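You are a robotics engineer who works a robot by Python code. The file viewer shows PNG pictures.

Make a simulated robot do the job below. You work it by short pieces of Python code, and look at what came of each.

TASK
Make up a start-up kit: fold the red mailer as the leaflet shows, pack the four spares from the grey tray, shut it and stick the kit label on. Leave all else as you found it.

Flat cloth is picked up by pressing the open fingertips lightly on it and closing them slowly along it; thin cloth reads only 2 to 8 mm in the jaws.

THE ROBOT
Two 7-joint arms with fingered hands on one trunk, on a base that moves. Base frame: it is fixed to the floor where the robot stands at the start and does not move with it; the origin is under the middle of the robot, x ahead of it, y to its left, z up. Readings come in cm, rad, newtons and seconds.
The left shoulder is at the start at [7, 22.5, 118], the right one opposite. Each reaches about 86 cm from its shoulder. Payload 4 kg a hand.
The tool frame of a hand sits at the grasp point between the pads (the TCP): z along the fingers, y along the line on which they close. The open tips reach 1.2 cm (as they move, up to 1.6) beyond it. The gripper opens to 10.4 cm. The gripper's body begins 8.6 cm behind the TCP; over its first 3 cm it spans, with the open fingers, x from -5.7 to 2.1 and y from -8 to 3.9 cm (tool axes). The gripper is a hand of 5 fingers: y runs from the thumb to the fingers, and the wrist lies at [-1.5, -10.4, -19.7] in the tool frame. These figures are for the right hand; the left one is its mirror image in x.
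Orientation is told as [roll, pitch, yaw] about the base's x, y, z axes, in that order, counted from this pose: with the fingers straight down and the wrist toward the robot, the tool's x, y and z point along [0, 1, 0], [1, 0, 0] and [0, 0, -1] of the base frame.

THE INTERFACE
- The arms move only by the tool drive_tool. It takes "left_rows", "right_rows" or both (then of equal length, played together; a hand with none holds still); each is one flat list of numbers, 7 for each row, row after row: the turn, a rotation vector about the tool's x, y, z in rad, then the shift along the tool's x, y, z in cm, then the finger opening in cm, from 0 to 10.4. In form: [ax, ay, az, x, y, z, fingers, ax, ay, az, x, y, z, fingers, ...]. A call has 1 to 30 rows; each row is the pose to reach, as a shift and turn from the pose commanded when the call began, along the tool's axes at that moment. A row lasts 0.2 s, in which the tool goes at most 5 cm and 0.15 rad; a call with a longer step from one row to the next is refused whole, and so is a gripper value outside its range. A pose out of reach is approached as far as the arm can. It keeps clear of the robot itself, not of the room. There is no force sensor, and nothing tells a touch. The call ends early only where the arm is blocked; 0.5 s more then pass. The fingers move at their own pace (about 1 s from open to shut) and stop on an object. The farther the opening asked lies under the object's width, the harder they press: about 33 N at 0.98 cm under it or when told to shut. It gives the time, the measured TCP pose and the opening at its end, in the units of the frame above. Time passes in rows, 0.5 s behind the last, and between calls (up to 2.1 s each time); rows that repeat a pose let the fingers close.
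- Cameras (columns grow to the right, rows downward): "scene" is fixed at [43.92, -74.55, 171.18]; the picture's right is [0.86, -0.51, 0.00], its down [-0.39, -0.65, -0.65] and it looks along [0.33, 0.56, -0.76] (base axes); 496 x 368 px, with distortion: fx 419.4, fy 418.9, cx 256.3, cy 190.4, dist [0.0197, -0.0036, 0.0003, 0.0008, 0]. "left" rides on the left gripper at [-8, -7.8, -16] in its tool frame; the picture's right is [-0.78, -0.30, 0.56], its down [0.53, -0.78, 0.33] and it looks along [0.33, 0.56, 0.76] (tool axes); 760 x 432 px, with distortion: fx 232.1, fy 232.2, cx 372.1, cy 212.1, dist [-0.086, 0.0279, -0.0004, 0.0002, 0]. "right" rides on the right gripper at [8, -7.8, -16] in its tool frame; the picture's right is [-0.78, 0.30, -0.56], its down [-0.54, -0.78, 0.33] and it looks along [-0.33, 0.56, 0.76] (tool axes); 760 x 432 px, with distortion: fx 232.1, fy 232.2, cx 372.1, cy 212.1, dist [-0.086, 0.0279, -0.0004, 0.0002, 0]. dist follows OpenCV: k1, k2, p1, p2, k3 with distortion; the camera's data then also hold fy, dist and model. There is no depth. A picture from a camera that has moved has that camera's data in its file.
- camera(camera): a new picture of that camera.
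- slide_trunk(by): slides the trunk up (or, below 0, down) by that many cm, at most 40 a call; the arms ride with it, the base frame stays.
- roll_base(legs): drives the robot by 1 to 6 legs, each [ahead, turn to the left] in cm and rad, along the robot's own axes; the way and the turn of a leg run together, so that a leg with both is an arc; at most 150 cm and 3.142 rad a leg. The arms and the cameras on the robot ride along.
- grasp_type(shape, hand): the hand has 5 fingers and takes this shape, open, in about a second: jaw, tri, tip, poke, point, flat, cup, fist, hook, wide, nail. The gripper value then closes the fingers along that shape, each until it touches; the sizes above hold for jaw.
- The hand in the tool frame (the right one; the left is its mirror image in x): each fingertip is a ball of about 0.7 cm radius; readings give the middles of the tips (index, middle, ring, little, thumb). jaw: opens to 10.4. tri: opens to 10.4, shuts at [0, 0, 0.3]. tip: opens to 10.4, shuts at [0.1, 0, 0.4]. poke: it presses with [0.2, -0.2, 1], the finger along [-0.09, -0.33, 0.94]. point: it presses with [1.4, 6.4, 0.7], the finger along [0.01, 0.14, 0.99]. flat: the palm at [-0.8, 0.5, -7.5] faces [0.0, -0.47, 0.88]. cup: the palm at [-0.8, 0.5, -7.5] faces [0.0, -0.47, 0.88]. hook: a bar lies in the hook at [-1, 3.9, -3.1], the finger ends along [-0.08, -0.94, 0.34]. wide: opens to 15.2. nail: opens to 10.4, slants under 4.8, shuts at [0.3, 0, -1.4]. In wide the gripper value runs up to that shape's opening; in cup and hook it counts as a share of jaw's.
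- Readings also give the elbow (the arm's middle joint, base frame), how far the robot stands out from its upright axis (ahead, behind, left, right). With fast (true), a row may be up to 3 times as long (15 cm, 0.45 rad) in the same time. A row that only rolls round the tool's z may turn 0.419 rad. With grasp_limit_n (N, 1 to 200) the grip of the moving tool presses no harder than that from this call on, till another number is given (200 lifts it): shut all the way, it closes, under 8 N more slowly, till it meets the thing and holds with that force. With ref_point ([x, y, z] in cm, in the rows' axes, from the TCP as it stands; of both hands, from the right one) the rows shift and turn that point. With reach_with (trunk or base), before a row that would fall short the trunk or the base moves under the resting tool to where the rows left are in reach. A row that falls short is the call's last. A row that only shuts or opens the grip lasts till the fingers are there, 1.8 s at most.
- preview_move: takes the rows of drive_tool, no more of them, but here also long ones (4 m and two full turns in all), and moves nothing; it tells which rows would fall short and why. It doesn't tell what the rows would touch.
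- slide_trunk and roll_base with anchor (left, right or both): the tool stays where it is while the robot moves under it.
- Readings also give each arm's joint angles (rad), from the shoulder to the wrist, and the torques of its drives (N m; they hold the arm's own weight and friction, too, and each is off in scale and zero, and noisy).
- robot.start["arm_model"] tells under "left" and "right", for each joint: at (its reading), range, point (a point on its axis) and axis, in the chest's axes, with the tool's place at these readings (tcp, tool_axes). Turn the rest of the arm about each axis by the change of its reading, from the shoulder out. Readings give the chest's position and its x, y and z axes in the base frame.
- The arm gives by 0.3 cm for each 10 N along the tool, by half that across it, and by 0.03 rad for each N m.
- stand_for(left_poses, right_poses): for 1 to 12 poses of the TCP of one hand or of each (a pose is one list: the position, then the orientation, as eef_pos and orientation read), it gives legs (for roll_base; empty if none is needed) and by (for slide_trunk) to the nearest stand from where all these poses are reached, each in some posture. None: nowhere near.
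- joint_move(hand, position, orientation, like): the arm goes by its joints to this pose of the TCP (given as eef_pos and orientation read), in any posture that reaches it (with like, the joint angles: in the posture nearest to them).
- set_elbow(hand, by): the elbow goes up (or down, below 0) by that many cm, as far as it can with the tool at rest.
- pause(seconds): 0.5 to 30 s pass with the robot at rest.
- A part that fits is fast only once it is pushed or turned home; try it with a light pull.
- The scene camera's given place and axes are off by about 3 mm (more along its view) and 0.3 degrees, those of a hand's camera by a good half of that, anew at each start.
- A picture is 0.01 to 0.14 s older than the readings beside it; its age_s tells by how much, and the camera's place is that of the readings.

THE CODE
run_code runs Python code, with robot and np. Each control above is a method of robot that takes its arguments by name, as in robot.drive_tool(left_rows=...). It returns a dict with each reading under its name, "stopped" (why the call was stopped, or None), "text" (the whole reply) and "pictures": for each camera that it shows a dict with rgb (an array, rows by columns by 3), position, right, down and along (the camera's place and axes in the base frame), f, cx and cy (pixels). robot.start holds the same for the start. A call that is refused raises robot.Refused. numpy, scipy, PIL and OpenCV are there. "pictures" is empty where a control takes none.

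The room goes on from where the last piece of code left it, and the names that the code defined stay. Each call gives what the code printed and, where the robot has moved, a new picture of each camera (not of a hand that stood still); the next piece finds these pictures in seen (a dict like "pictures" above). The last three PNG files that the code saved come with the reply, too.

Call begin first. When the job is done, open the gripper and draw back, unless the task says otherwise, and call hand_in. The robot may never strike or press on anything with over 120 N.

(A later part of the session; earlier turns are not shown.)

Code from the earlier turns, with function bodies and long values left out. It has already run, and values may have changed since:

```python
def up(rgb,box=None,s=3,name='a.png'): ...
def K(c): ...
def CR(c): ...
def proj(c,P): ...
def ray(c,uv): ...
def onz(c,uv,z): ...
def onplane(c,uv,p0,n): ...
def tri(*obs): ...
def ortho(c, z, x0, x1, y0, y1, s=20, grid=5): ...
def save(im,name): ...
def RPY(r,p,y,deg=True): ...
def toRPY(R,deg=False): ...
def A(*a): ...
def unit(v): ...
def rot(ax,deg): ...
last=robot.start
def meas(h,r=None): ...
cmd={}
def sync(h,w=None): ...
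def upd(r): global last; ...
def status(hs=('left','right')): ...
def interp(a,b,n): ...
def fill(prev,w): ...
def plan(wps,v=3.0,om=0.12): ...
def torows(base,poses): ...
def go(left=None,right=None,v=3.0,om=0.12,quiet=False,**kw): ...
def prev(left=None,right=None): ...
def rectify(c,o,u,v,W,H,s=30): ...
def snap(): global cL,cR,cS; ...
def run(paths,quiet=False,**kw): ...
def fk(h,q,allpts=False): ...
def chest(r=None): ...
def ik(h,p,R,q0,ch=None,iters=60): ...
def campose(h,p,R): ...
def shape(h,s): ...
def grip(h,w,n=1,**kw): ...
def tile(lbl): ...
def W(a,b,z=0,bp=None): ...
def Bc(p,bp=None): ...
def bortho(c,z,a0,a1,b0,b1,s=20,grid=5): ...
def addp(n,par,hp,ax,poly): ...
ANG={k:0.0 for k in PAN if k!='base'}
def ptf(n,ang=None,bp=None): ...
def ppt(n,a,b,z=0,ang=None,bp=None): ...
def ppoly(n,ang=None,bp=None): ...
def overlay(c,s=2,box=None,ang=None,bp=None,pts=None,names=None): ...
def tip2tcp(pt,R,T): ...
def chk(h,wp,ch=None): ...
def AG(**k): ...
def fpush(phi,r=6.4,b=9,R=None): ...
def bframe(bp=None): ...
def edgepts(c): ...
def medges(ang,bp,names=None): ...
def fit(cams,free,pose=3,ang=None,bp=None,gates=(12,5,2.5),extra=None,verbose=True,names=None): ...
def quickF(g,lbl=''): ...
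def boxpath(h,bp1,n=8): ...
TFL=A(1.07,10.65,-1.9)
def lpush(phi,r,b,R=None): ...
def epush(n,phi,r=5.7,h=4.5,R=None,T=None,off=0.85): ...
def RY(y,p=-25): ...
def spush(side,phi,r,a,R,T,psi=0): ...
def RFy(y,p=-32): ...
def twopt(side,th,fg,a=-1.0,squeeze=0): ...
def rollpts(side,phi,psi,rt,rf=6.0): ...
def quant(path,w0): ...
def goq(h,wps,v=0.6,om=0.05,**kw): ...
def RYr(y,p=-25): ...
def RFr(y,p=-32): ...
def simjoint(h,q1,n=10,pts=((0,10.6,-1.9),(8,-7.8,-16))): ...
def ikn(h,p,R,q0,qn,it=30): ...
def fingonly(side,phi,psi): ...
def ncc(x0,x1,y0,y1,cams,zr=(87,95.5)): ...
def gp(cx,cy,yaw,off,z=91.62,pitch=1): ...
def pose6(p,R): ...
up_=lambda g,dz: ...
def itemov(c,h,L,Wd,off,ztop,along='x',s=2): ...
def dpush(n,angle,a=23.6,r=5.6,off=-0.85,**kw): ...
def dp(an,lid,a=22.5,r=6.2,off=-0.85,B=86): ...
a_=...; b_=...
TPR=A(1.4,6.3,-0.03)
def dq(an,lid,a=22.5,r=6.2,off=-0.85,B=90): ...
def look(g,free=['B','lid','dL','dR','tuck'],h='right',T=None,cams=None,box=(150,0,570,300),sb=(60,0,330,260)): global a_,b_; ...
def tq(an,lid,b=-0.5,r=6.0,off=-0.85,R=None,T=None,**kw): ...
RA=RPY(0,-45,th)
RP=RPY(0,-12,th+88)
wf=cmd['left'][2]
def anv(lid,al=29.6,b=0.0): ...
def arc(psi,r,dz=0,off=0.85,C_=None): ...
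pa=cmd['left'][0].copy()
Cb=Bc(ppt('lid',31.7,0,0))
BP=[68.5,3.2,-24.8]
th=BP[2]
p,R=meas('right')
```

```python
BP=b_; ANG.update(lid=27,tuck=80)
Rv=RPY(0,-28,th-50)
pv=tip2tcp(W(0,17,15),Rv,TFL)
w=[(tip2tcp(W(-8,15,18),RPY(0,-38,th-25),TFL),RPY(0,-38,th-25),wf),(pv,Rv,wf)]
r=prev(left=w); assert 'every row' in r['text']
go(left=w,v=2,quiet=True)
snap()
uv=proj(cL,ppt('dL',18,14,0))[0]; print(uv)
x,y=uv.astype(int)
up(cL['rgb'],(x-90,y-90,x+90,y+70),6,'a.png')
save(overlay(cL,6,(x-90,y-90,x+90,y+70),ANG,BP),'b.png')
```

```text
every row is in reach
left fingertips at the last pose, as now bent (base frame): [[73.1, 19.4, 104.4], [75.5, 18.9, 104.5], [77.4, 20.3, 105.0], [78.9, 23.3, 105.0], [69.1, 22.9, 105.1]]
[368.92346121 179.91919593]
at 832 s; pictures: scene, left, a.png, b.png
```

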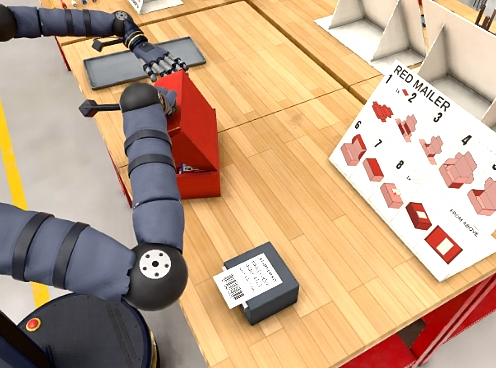

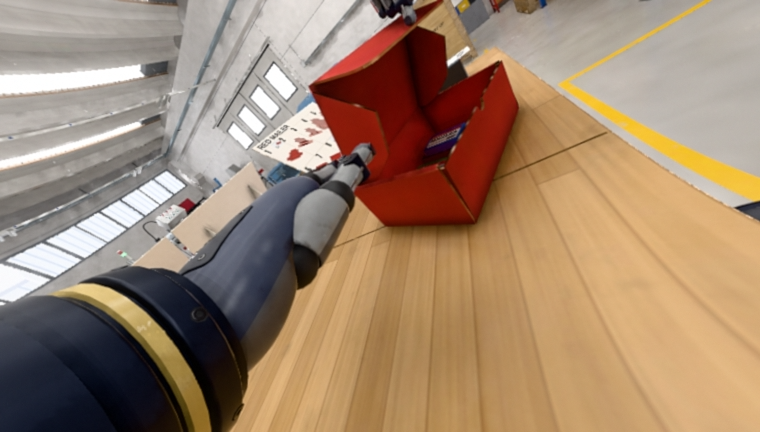

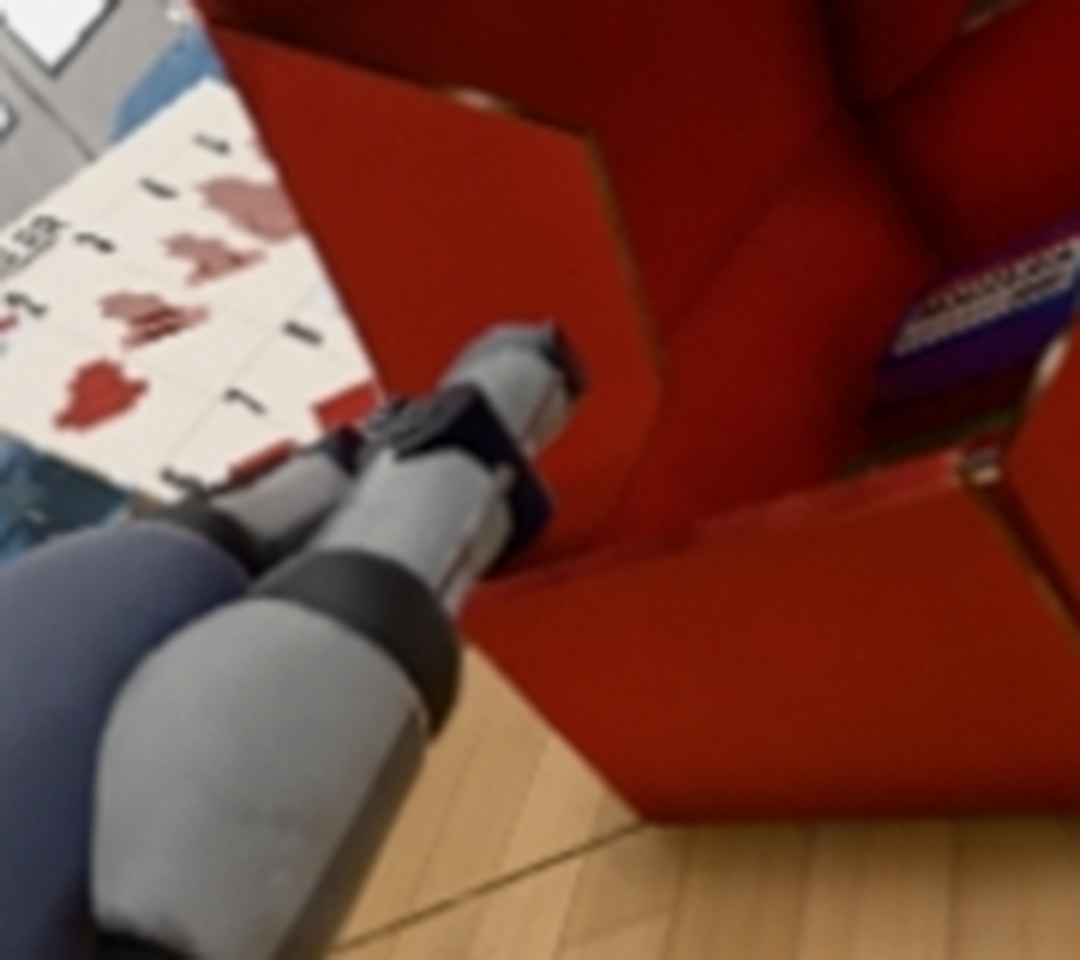

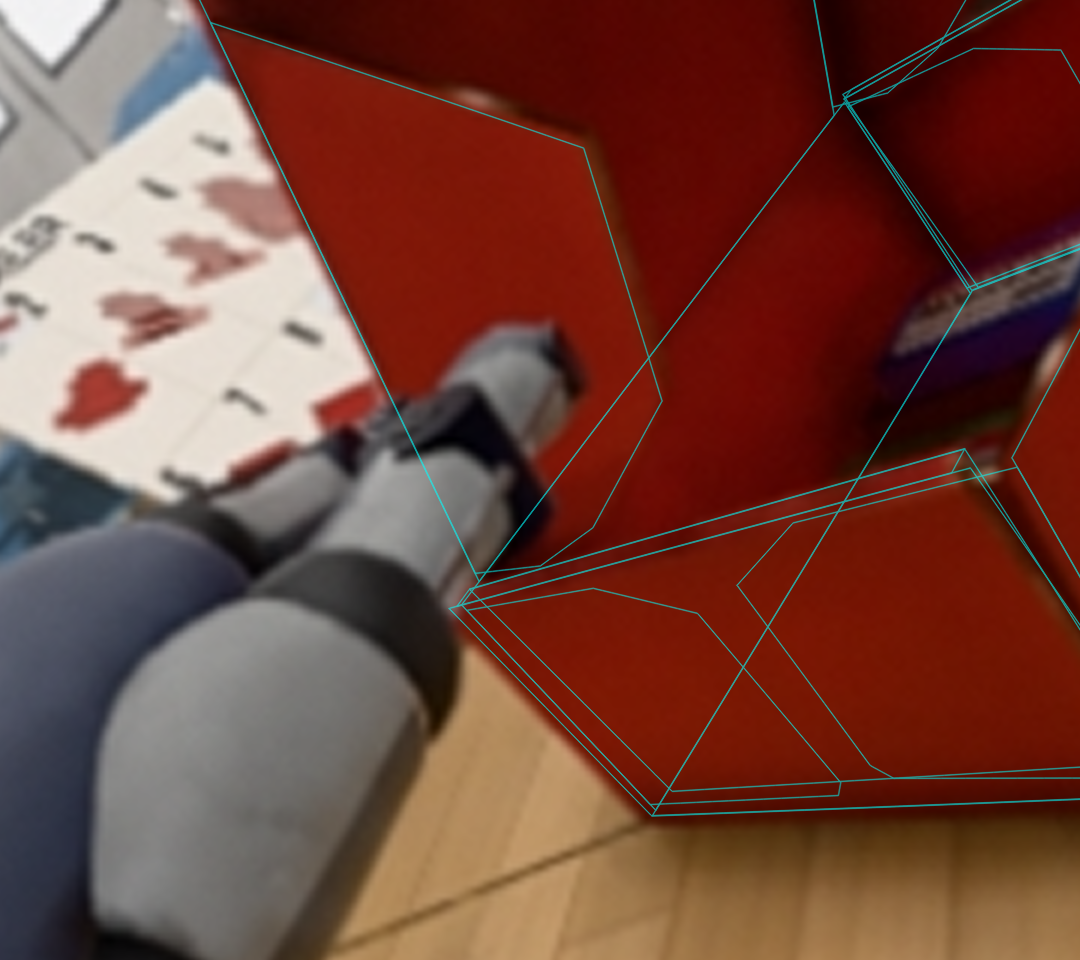

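```python
go(right=[(tq(t,l,b=0,r=6.8),RP,0) for l,t in [(24,76),(18,68),(12,58),(8,48)]],v=0.5,quiet=True)
go(right=[(cmd['right'][0]+A(0,0,1.5),RP,0)],v=1,quiet=True)
look(AG(tuck=58,lid=12),h='left',T=TFL,box=(250,0,600,250))
save(overlay(cR,1.5,(150,50,550,400),a_,b_),'r.png')
```

```text
fit {'B': '92.4±0.9', 'lid': '12.4±1.3', 'dL': '87.2±5.9', 'dR': '102.2±0.8', 'tuck': '66.0±0.8'} [ 68.68   3.17 -25.02] n [110, 373, 636] rms 0.81
at 838 s; pictures: scene, right, l.png, s.png, r.png
```

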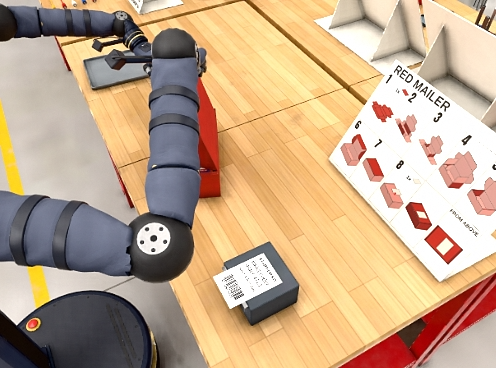

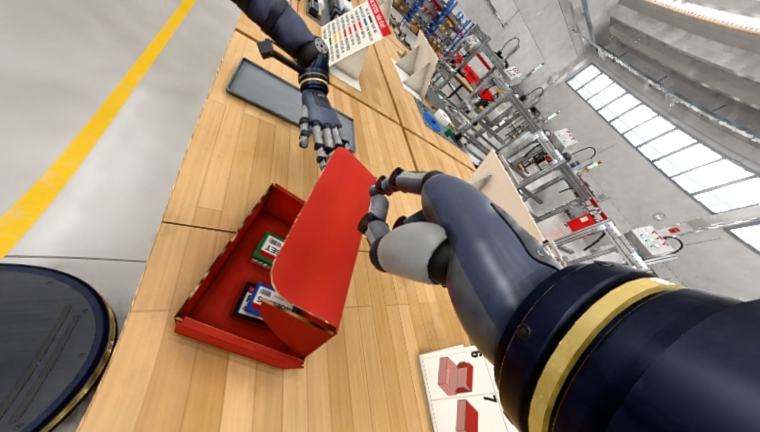

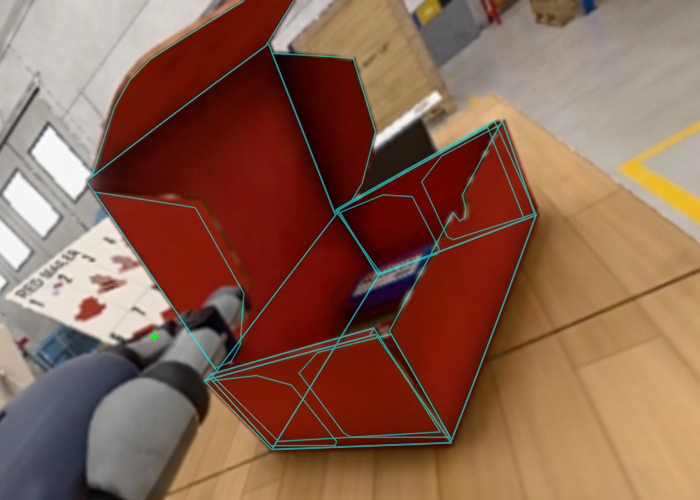

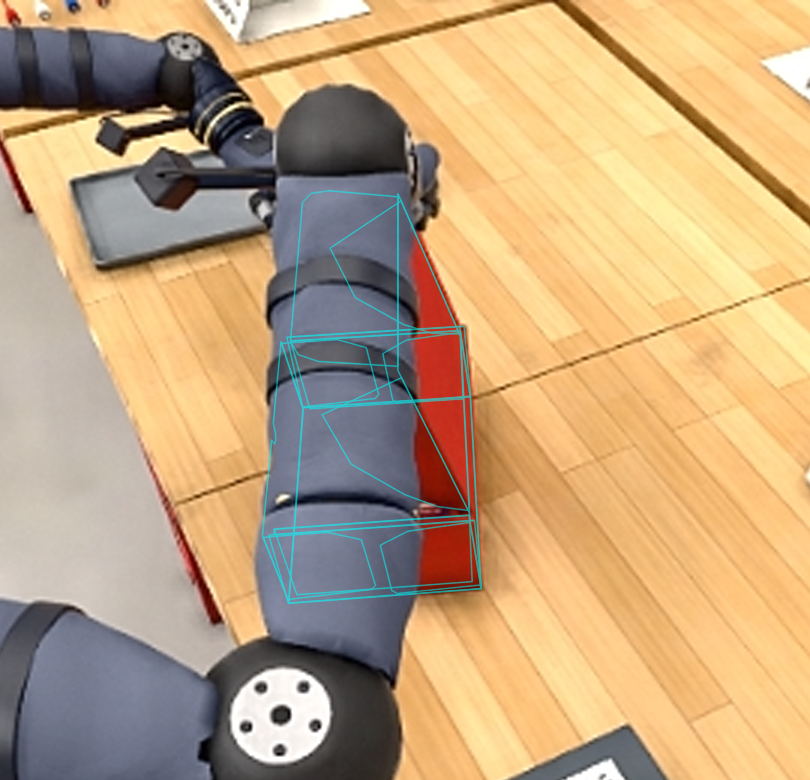

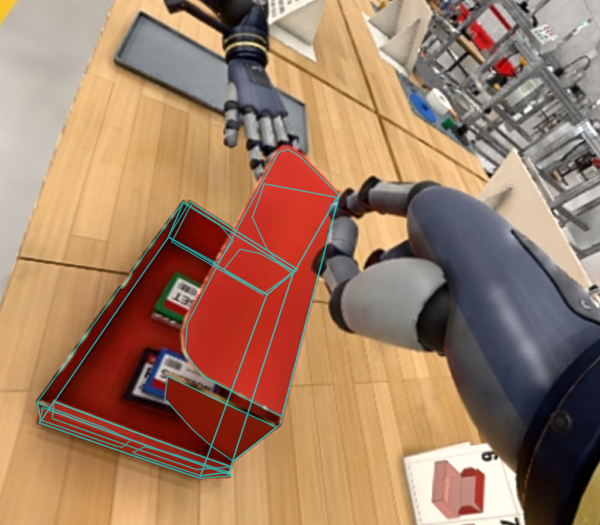

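```python
BP=[68.6,3.2,-25.0]; ANG.update(B=90,lid=15,tuck=66,dL=91,dR=102)
go(right=[(tq(66,15,b=0,r=2.2,off=-2.2),RP,0),(tq(66,15,b=0,r=2.2),RP,0)],v=0.8,quiet=True)
go(right=[(tq(t,l,b=0,r=2.0),RP,0) for l,t in [(22,70),(29,73),(36,74),(42,74)]],v=0.4)
look(AG(tuck=70,lid=40),h='left',T=TFL,box=(250,0,600,250))
save(overlay(cR,1.5,(150,50,550,400),a_,b_),'r.png')
```

```text
right p [ 63.38  -1.05 108.53] rpy [ -0.2 -12.3  64.5] w 0.0 err [ 0.28 -0.01  0.11] [ 0.2 -0.3 -0. ] q [ 1.18  0.71 -1.21  2.01  1.25 -0.92  0.11] elb [46.3, -42.41, 119.82]
t 845.0 chest [14.57, 0.05, 129.14] base [14.51, 0.02, -0.003]
fit {'B': '89.0±0.6', 'lid': '44.0±0.8', 'dL': '175.1±3.3', 'dR': '102.8±1.8', 'tuck': '68.7±1.3'} [ 68.28   3.7  -23.32] n [112, 305, 488] rms 1.21
at 845 s; pictures: scene, right, l.png, s.png, r.png
```

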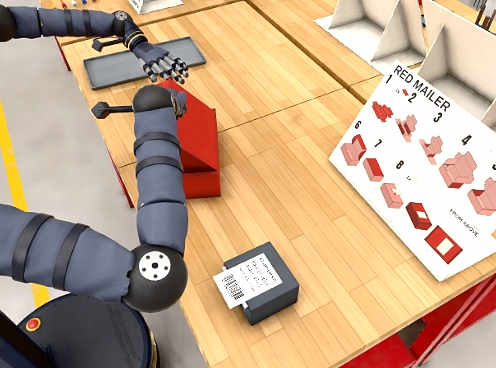

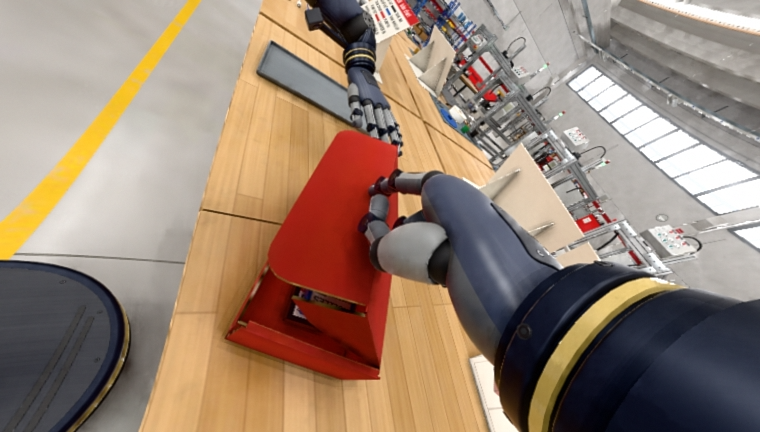

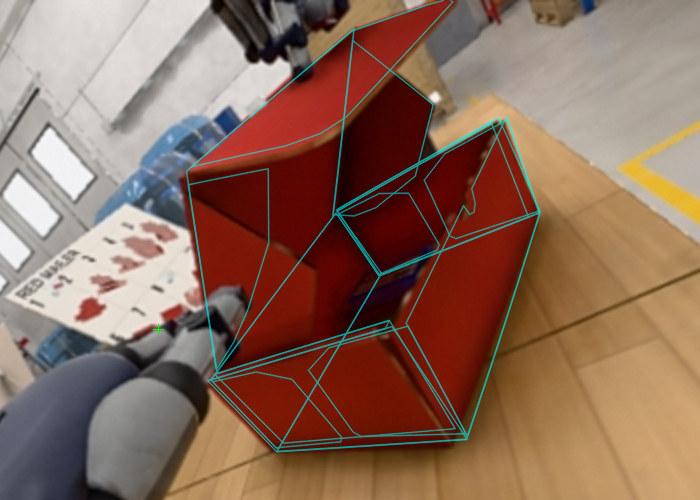

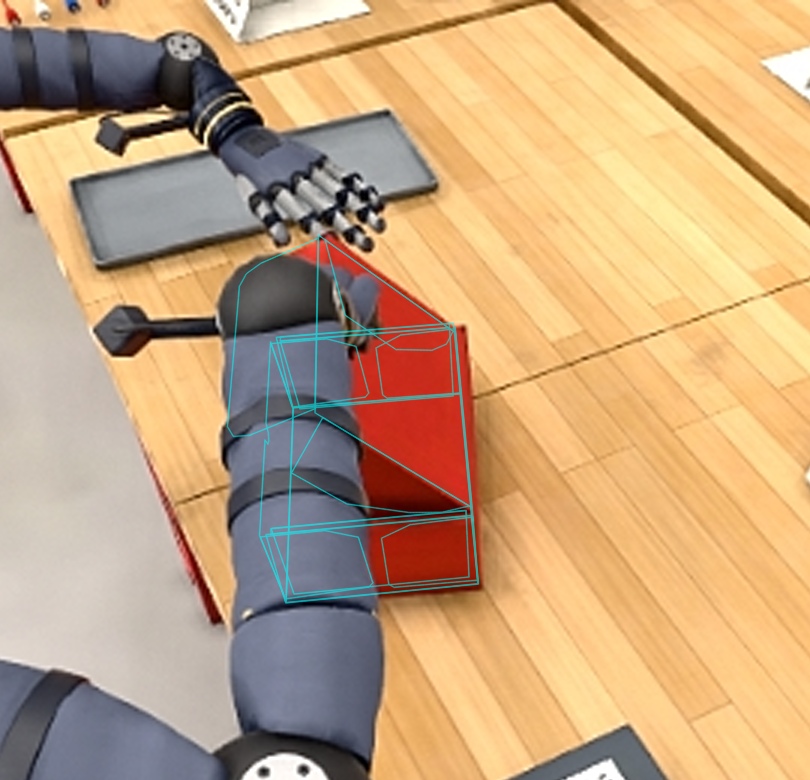

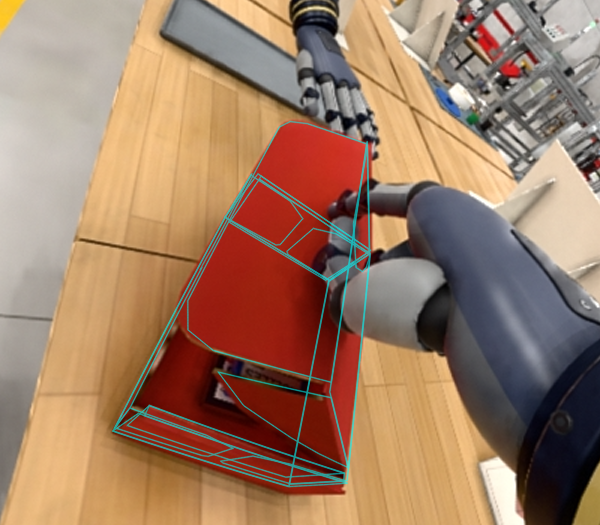

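```python
go(right=[(tq(t,l,b=0,r=1.9),RP,0) for l,t in [(48,73),(53,73)]],v=0.4,quiet=True)
upd(robot.pause(seconds=3))
go(right=[(tq(t,l,b=0,r=2.0),RP,0) for l,t in [(46,70),(38,67),(30,66),(22,66)]],v=0.45,quiet=True)
go(right=[(cmd['right'][0]+A(0,0,3),RP,0)],v=1,quiet=True)
RS=RPY(0,-25,th+95)
w=[(tip2tcp(W(13,-2,26),RP,TPR),RP,0),(tip2tcp(W(12,0,12),RS,TPR),RS,0),(tip2tcp(W(10.8,2,6.0),RS,TPR),RS,0)]
chk('right',w)
r=prev(right=w); assert 'every row' in r['text']
go(right=w,v=2)
ANG.update(lid=34,tuck=68,dL=93)
look(AG(),free=['F','B','lid','tuck'],h='left',T=TFL,box=(250,0,600,250))
save(overlay(cR,1.5,(150,0,550,350),a_,b_),'r.png')
```

```text
right [ 1.33  0.64 -1.08  1.39  1.7  -1.09 -0.5 ] 0.0 0.0 elb [ 48.7 -40.8 123.5] wr [ 73.3 -23.8 131.8]
right [ 0.96  0.55 -0.98  1.2   1.9  -0.86 -1.07] 0.0 0.0 elb [ 46.2 -38.2 113.4] wr [ 74.2 -25.  112.8]
right [ 0.88  0.46 -0.98  1.09  1.9  -0.81 -1.2 ] 0.01 0.0 elb [ 46.  -35.4 110.8] wr [ 74.  -22.6 106.8]
every row is in reach
right fingertips at the last pose, as now bent (base frame): [[79.5, 0.3, 96.0], [78.8, -8.7, 98.2], [80.0, -9.7, 98.7], [81.1, -10.3, 99.0], [77.8, -3.4, 97.1]]
right p [79.11 -5.53 93.4 ] rpy [ -0.4 -25.1  70.4] w 9.58 err [ 0.49 -0.14  0.09] [-0.  -0.4  0. ] q [ 0.88  0.44 -0.95  1.06  1.88 -0.83 -1.22] elb [45.97, -35.05, 110.59]
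t 860.7 chest [14.77, 0.04, 129.23] base [14.51, 0.02, -0.003]
fit {'F': '86.7±1.0', 'B': '91.2±0.3', 'lid': '35.0±0.5', 'tuck': '66.5±0.9'} [ 68.64   2.99 -24.84] n [232, 333, 335] rms 0.86
at 861 s; pictures: scene, right, l.png, s.png, r.png
```

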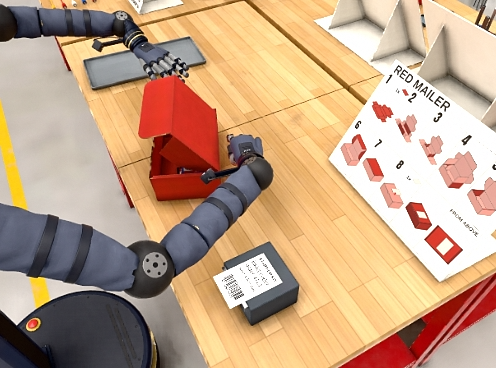

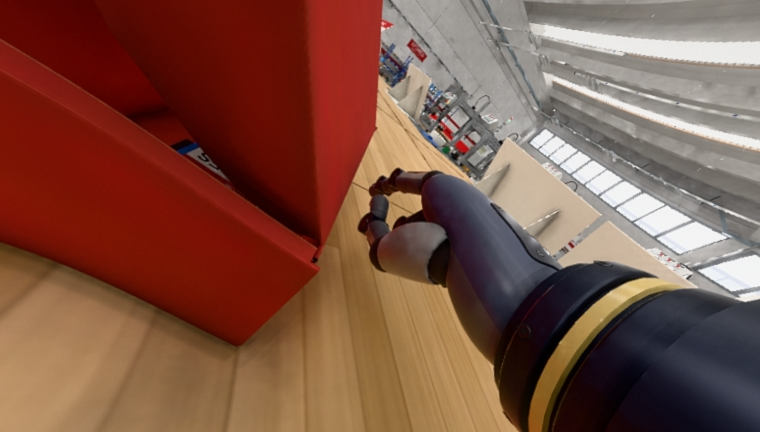

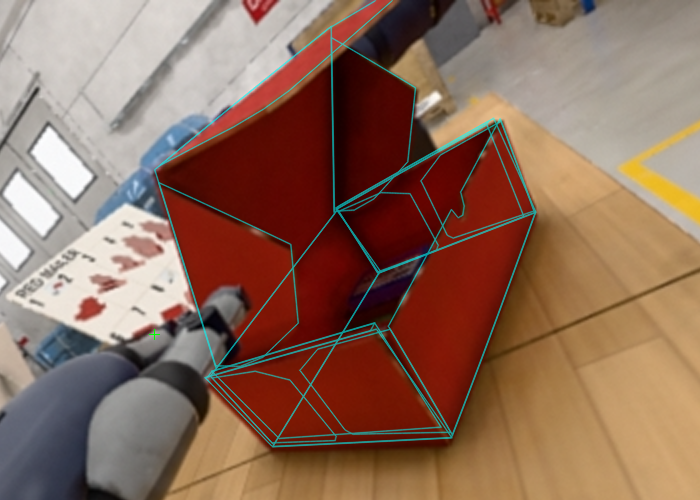

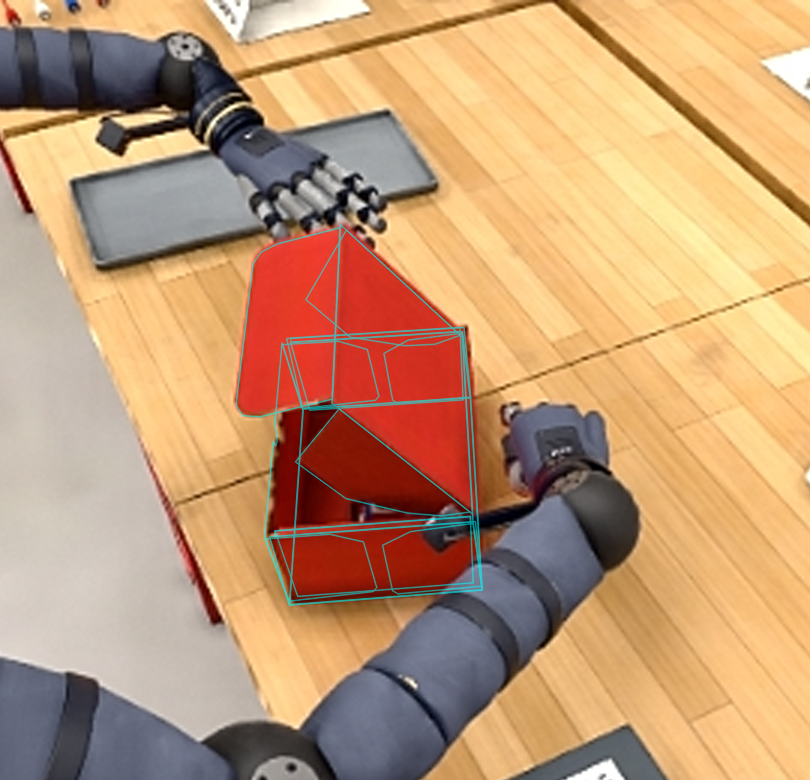

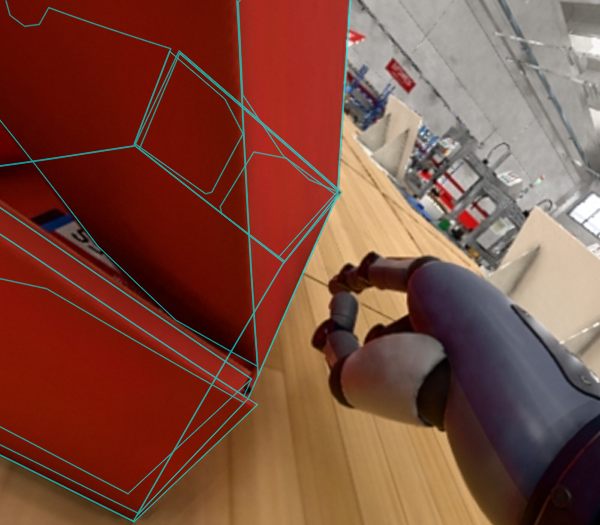

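```python
BP=[68.62,3.05,-24.9]; th=BP[2]; ANG.update(F=86.7,B=90.8,lid=35.3,tuck=66.5)
go(right=[(tip2tcp(W(8.6,2,6.0),RS,TPR),RS,0)],v=0.8)
RT=RPY(0,-45,th-3)
w=[(tip2tcp(W(-7,19,24),RPY(0,-36,th-30),TFL),RPY(0,-36,th-30),wf)]
r=prev(left=w); assert 'every row' in r['text']
go(left=w,v=2,quiet=True)
shape('left','point'); print(last['left_fingertips'])
TPL=A(-1.42,6.25,-0.03)
def tl(t,l,r=5.5,off=-0.85,b=0.0): return tq(t,l,b=b,r=r,off=off,R=RT,T=TPL)
w=[(tip2tcp(W(-9,10,26),RT,TPL),RT,0),(tl(66.5,35.3,off=-2.8),RT,0)]
w2=[(tl(90,48,r=5.1),RT,0),(tl(102,66,r=4.7),RT,0)]
chk('left',w+w2)
r=prev(left=w+w2); assert 'every row' in r['text']
go(left=w,v=2)
look(AG(),free=['F','B','lid','tuck'],h='left',T=TPL,box=(200,50,650,350))
```

```text
right p [76.88 -4.79 93.21] rpy [ -0.1 -25.   70.2] w 9.58 err [ 0.23 -0.2  -0.1 ] [-0.1 -0.1 -0.1] q [ 0.84  0.48 -0.97  1.18  1.84 -0.78 -1.13] elb [44.8, -36.16, 110.12]
t 861.6 chest [14.75, 0.05, 129.23] base [14.51, 0.02, -0.003]
every row is in reach
left fingertips at the last pose, as now bent (base frame): [[67.8, 23.1, 113.3], [70.2, 23.4, 113.5], [71.5, 25.4, 113.8], [71.9, 28.7, 113.5], [62.7, 25.0, 113.3]]
[[-1.34, 6.0, 0.17], [0.96, -0.78, -5.35], [2.57, -1.06, -5.74], [3.72, -1.1, -6.0], [-1.76, 3.19, -2.71]]
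left [ 0.41  1.43 -0.84  2.44 -0.44 -0.5   1.66] 0.0 0.0 elb [ 25.2  55.  124.1] wr [ 43.3  30.5 118.1]
left [ 0.41  1.02 -1.02  2.49 -0.42 -0.81  1.28] 0.0 0.0 elb [ 29.9  49.8 112.4] wr [ 40.7  20.7 114.5]
left [ 0.21  0.97 -1.01  2.34 -0.73 -0.68  1.44] 0.0 0.0 elb [ 26.7  48.8 109.8] wr [ 40.2  20.9 107.4]
left [ 0.09  0.9  -0.98  2.19 -0.97 -0.59  1.59] 0.01 0.0 elb [ 24.6  47.5 107.8] wr [ 39.9  21.1 102.1]
every row is in reach
left fingertips at the last pose, as now bent (base frame): [[61.2, 6.7, 99.6], [54.6, 12.8, 98.7], [54.9, 14.4, 98.9], [55.2, 15.5, 99.1], [57.5, 8.1, 99.8]]
left p [ 58.72   9.4  107.97] rpy [  0.2 -44.7 -28. ] w 0.02 err [-0.12 -0.01  0.  ] [0.2 0.2 0.1] q [-0.12  0.57 -0.38  2.5   0.09 -0.71  0.4 ] elb [20.15, 39.8, 101.02]
t 867.5 chest [14.68, -0.04, 129.17] base [14.51, 0.02, -0.003]
fit {'F': '85.8±0.8', 'B': '90.9±0.3', 'lid': '35.8±0.5', 'tuck': '65.1±1.4'} [ 68.66   3.07 -24.71] n [225, 380, 390] rms 0.87
at 867 s; pictures: scene, right, left, l.png, s.png
```

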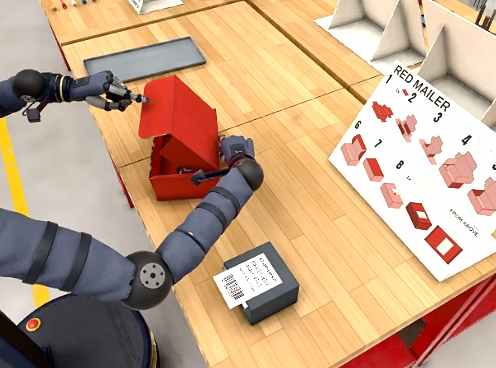

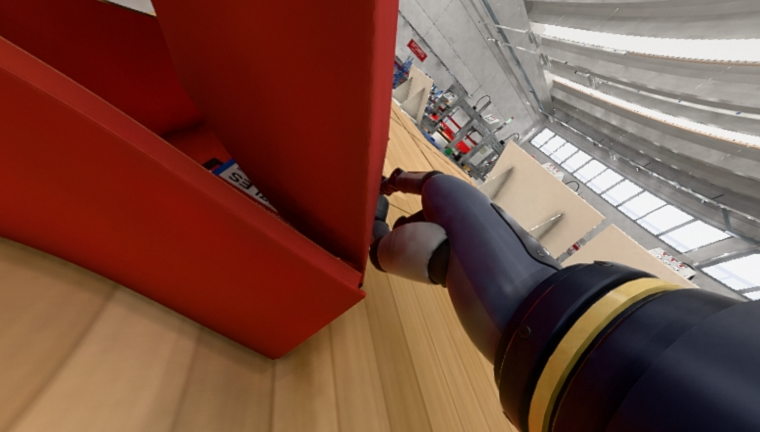

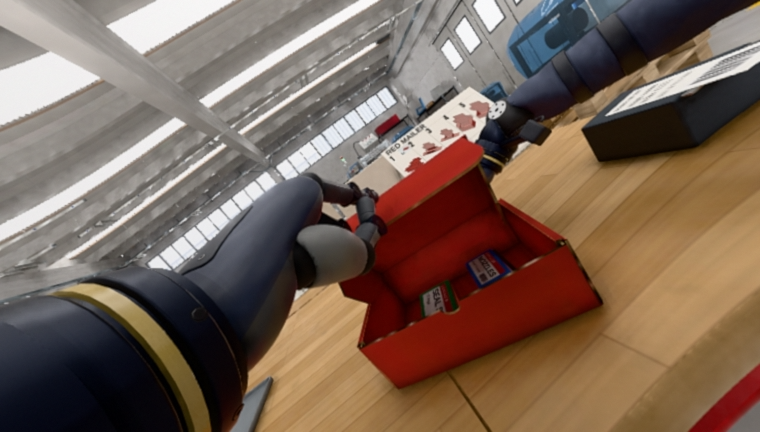

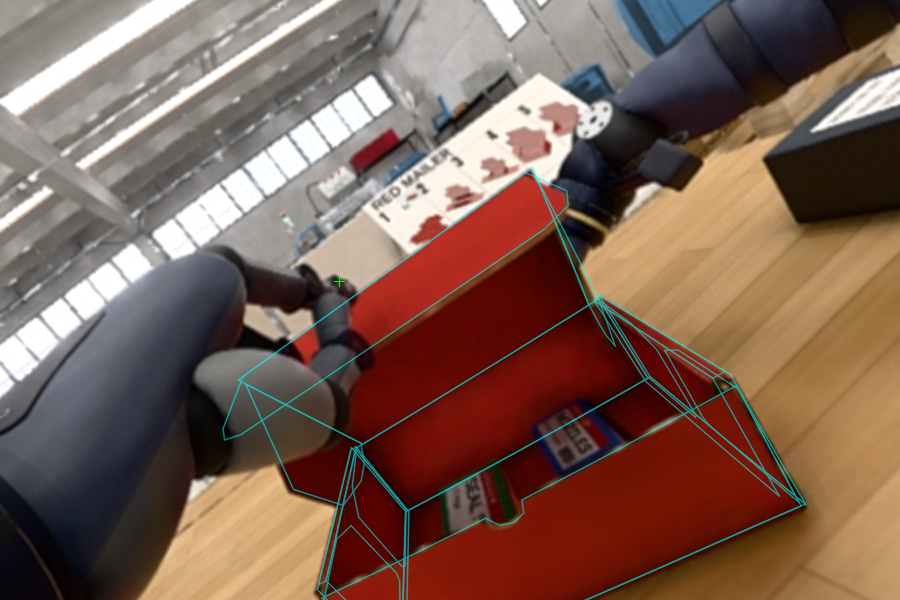

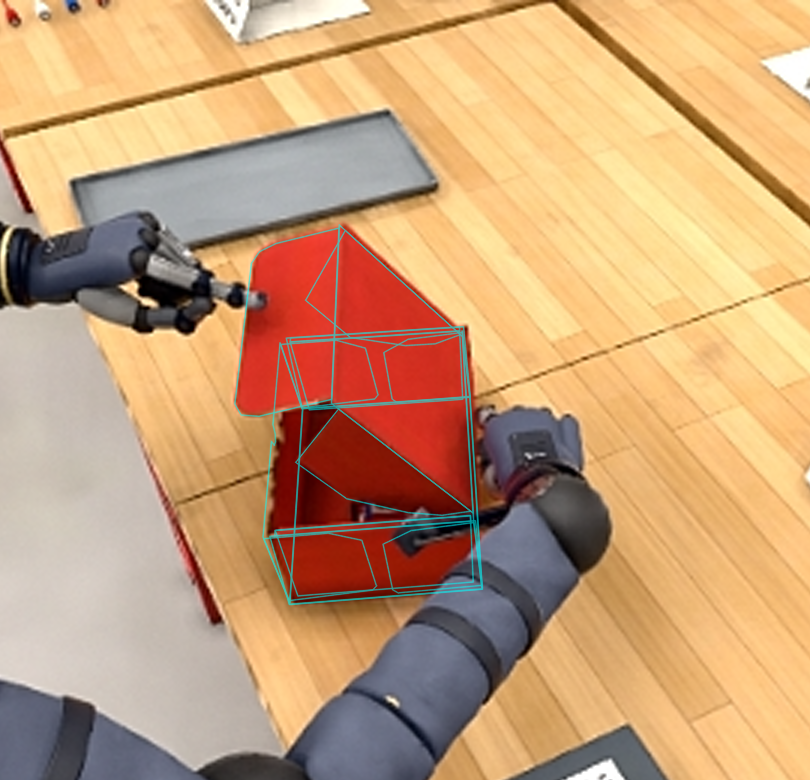

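```python
go(left=[(tl(66,35.8),RT,0)],v=0.6,quiet=True)
go(left=[(tl(t,l,r=r),RT,0) for l,t,r in [(42,74,5.35),(47,82,5.2),(51,90,5.05)]],v=0.45)
look(AG(lid=52,tuck=87),free=['B','lid','tuck'],h='left',T=TPL,box=(200,50,650,350))
def fing(h,i=0,name='tuck'):
    p,R=meas(h); t=p+R@A(*last[h+'_fingertips'][i]); Rr,tt=ptf(name,a_,b_); return Bc(t,b_).round(2),(Rr.T@(t-tt)).round(2)
print(fing('left'),fing('right',0,'B'),fing('right',4,'B'))
```

```text
left p [ 58.01   9.85 100.14] rpy [  0.1 -45.  -28.1] w 9.6 err [-0.05  0.08  0.09] [ 0.  -0.  -0.1] q [-0.3   0.54 -0.37  2.33 -0.01 -0.4   0.37] elb [15.01, 38.78, 101.42]
t 872.5 chest [14.6, 0.01, 129.27] base [14.51, 0.02, -0.003]
fit {'B': '90.6±0.3', 'lid': '52.6±0.6', 'tuck': '86.0±1.3'} [ 68.82   2.98 -25.19] n [209, 208, 398] rms 0.91
(array([-8.31,  0.06, 14.64]), array([36.44,  0.06, -0.93])) (array([8.69, 2.06, 6.09]), array([13.93,  2.06, -0.76])) (array([ 8.57, -2.06,  7.24]), array([15.08, -2.06, -0.65]))
at 872 s; pictures: scene, left, l.png, s.png
```

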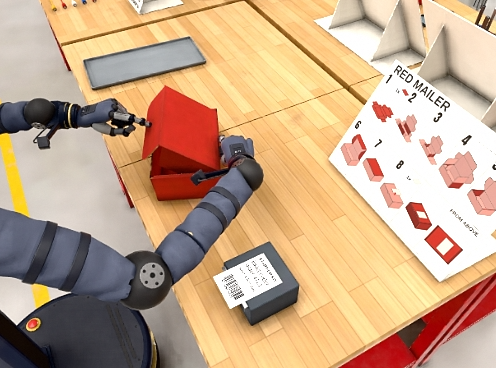

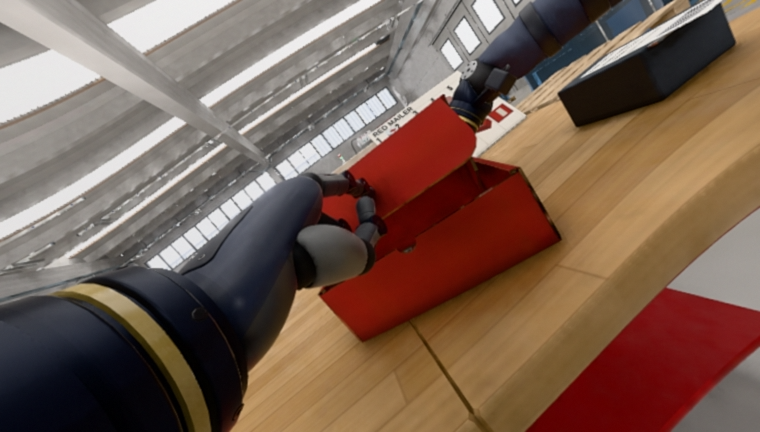

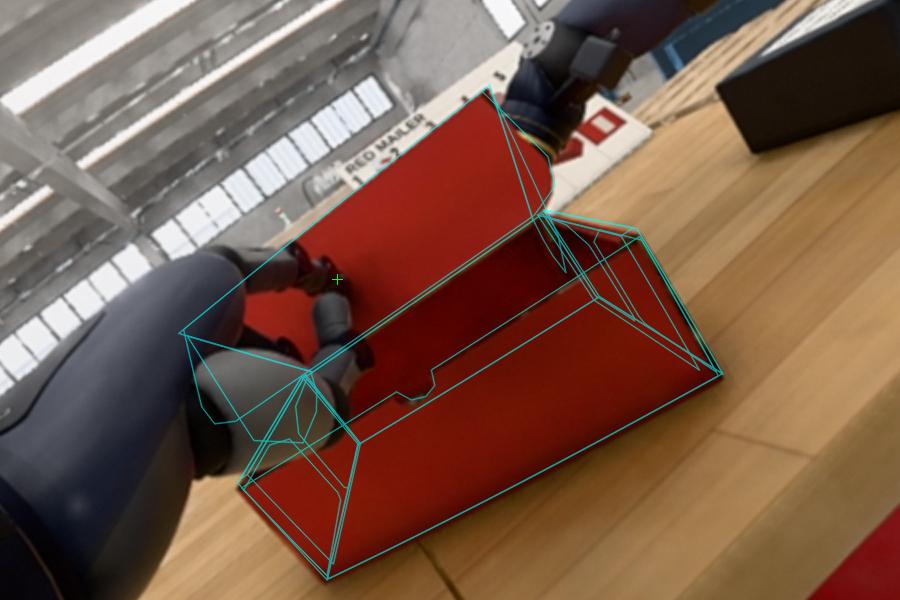

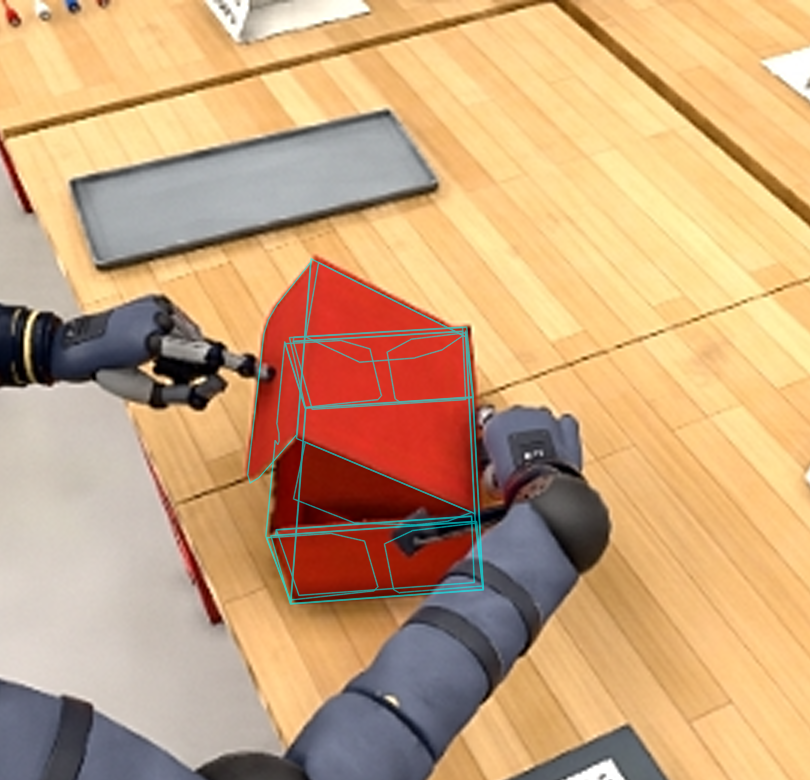

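```python
BP=b_; ANG.update(B=90.6)
print(Bc(cmd['left'][0]+RT@TPL), Bc(tl(86,52.6,r=4.74)+RT@TPL))
go(left=[(tl(t,l,r=r,off=-0.65),RT,0) for l,t,r in [(55,93,4.75),(57.5,99,4.7),(59,103,4.65)]],v=0.4)
look(AG(lid=59,tuck=101),free=['F','B','lid','tuck'],h='left',T=TPL,box=(250,80,600,330))
print(fing('left'))
print('tip',Bc(ppt('tuck',39.2,0,-0.15,a_,b_),b_),'wall',Bc(ppt('F',-16.2,3,0.15,a_,b_),b_))
up(cS['rgb'],(120,90,240,210),7,'a.png')
```

```text
[-8.29624351 -0.0660692  14.49160065] [-8.23786434e+00  3.55271368e-15  1.46016671e+01]
left p [58.56  9.62 97.57] rpy [  0.1 -45.3 -28.1] w 9.6 err [-0.28  0.15  0.06] [-0.1 -0.3 -0.1] q [-0.3   0.51 -0.39  2.24 -0.03 -0.32  0.36] elb [14.98, 38.19, 100.78]
t 874.5 chest [14.6, -0.0, 129.27] base [14.51, 0.02, -0.003]
fit {'F': '89.0±1.1', 'B': '90.4±0.3', 'lid': '59.8±0.4', 'tuck': '101.7±1.3'} [ 68.99   2.89 -25.49] n [203, 236, 460] rms 0.64
(array([-8.03, -0.11, 12.  ]), array([36.33, -0.11, -1.14]))
tip [-7.98543439e+00  6.66133815e-15  8.96670501e+00] wall [-7.9984212   3.          8.35137168]
at 874 s; pictures: scene, left, l.png, s.png, a.png
```

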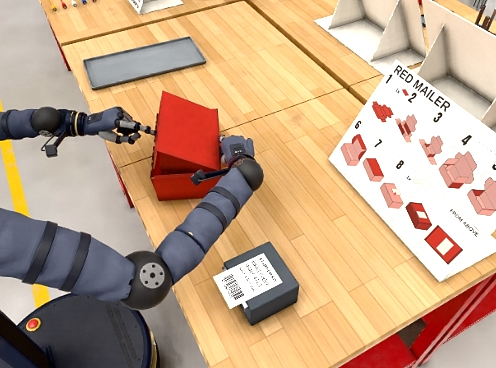

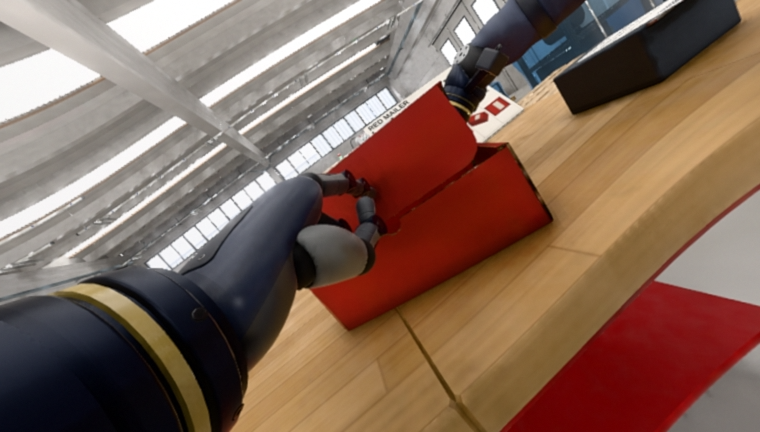

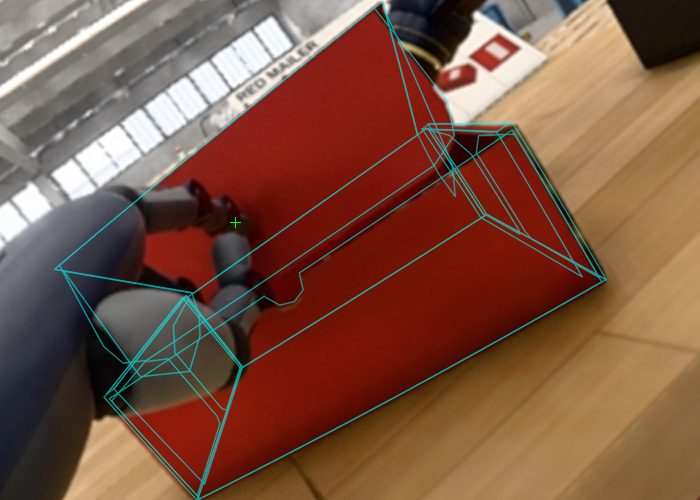

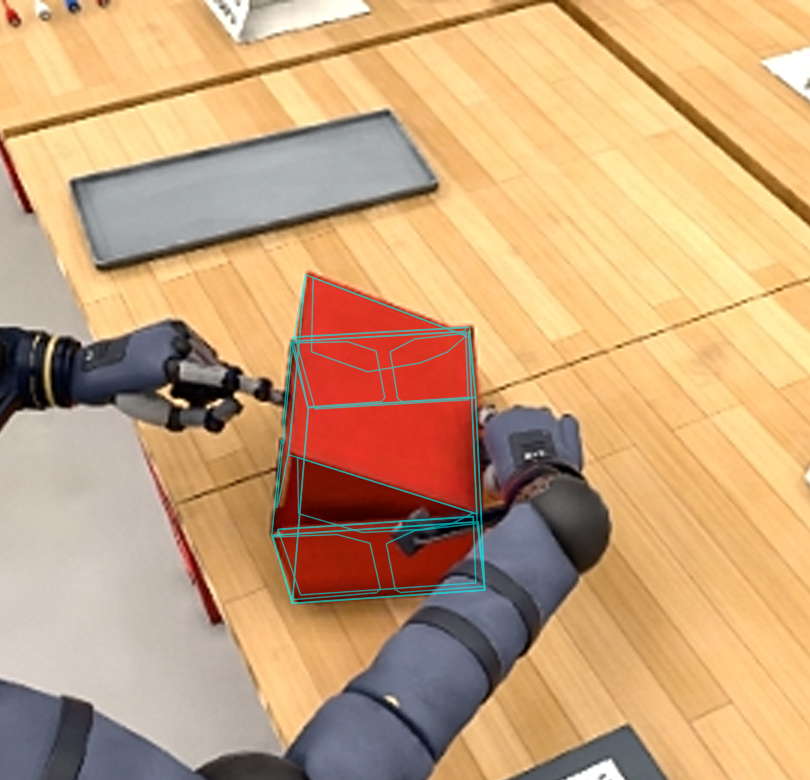

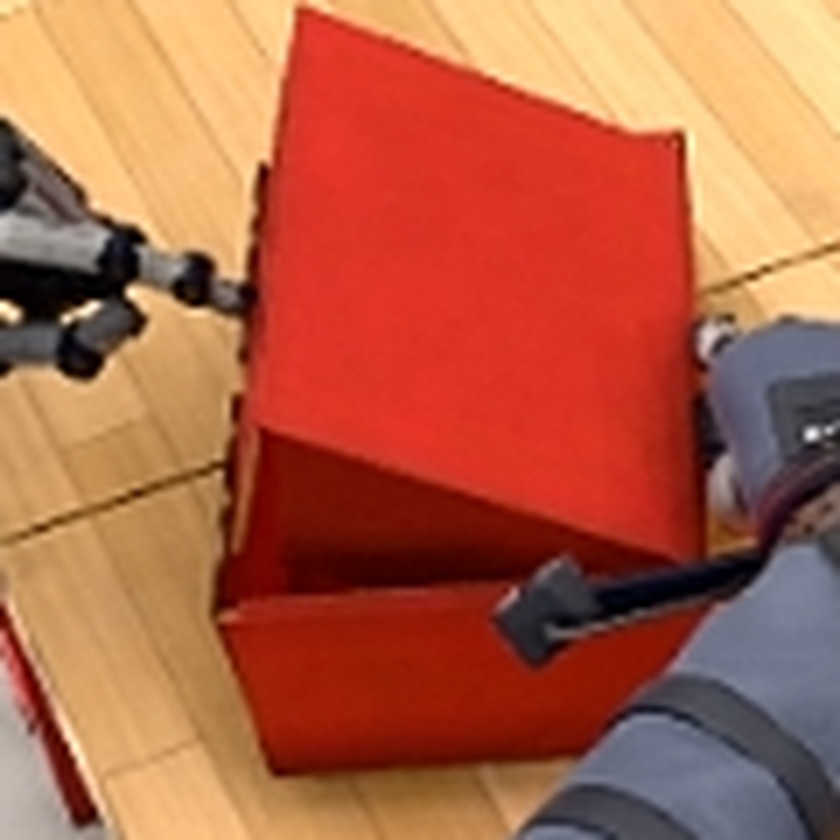

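```python
BP=b_; th=BP[2]
dW=lambda a,b,z: W(a,b,z)-W(0,0,0)
p=cmd['left'][0].copy()
go(left=[(p+dW(0.3,0,-0.25),RT,0),(p+dW(0.3,0,-1.0),RT,0),(p+dW(0.2,0,-1.9),RT,0)],v=0.35)
look(AG(lid=66,tuck=101),free=['F','B','lid','tuck'],h='left',T=TPL,box=(250,80,600,330))
print(fing('left'))
print('tip',Bc(ppt('tuck',39.2,0,-0.15,a_,b_),b_),'wall',Bc(ppt('F',-16.2,3,0.15,a_,b_),b_))
up(cL['rgb'],(290,70,570,340),3.5,'l.png')
up(cS['rgb'],(120,90,240,210),7,'a.png')
```

```text
left p [58.87  9.53 95.7 ] rpy [ -0.1 -45.3 -28.1] w 9.6 err [-0.15  0.14  0.09] [-0.2 -0.3 -0.2] q [-0.3   0.49 -0.39  2.18 -0.04 -0.26  0.35] elb [13.94, 37.6, 100.48]
t 876.5 chest [14.6, -0.01, 129.27] base [14.51, 0.02, -0.003]
fit {'F': '80.5±2.0', 'B': '90.4±0.3', 'lid': '66.5±0.4', 'tuck': '96.4±1.4'} [ 69.03   2.87 -25.77] n [180, 190, 430] rms 0.71
(array([-7.77, -0.09, 10.14]), array([36.21, -0.09, -0.16]))
tip [-8.61280513e+00 -1.77635684e-15  7.27106017e+00] wall [-9.21145673  3.          8.26140386]
at 876 s; pictures: scene, left, s.png, l.png, a.png
```

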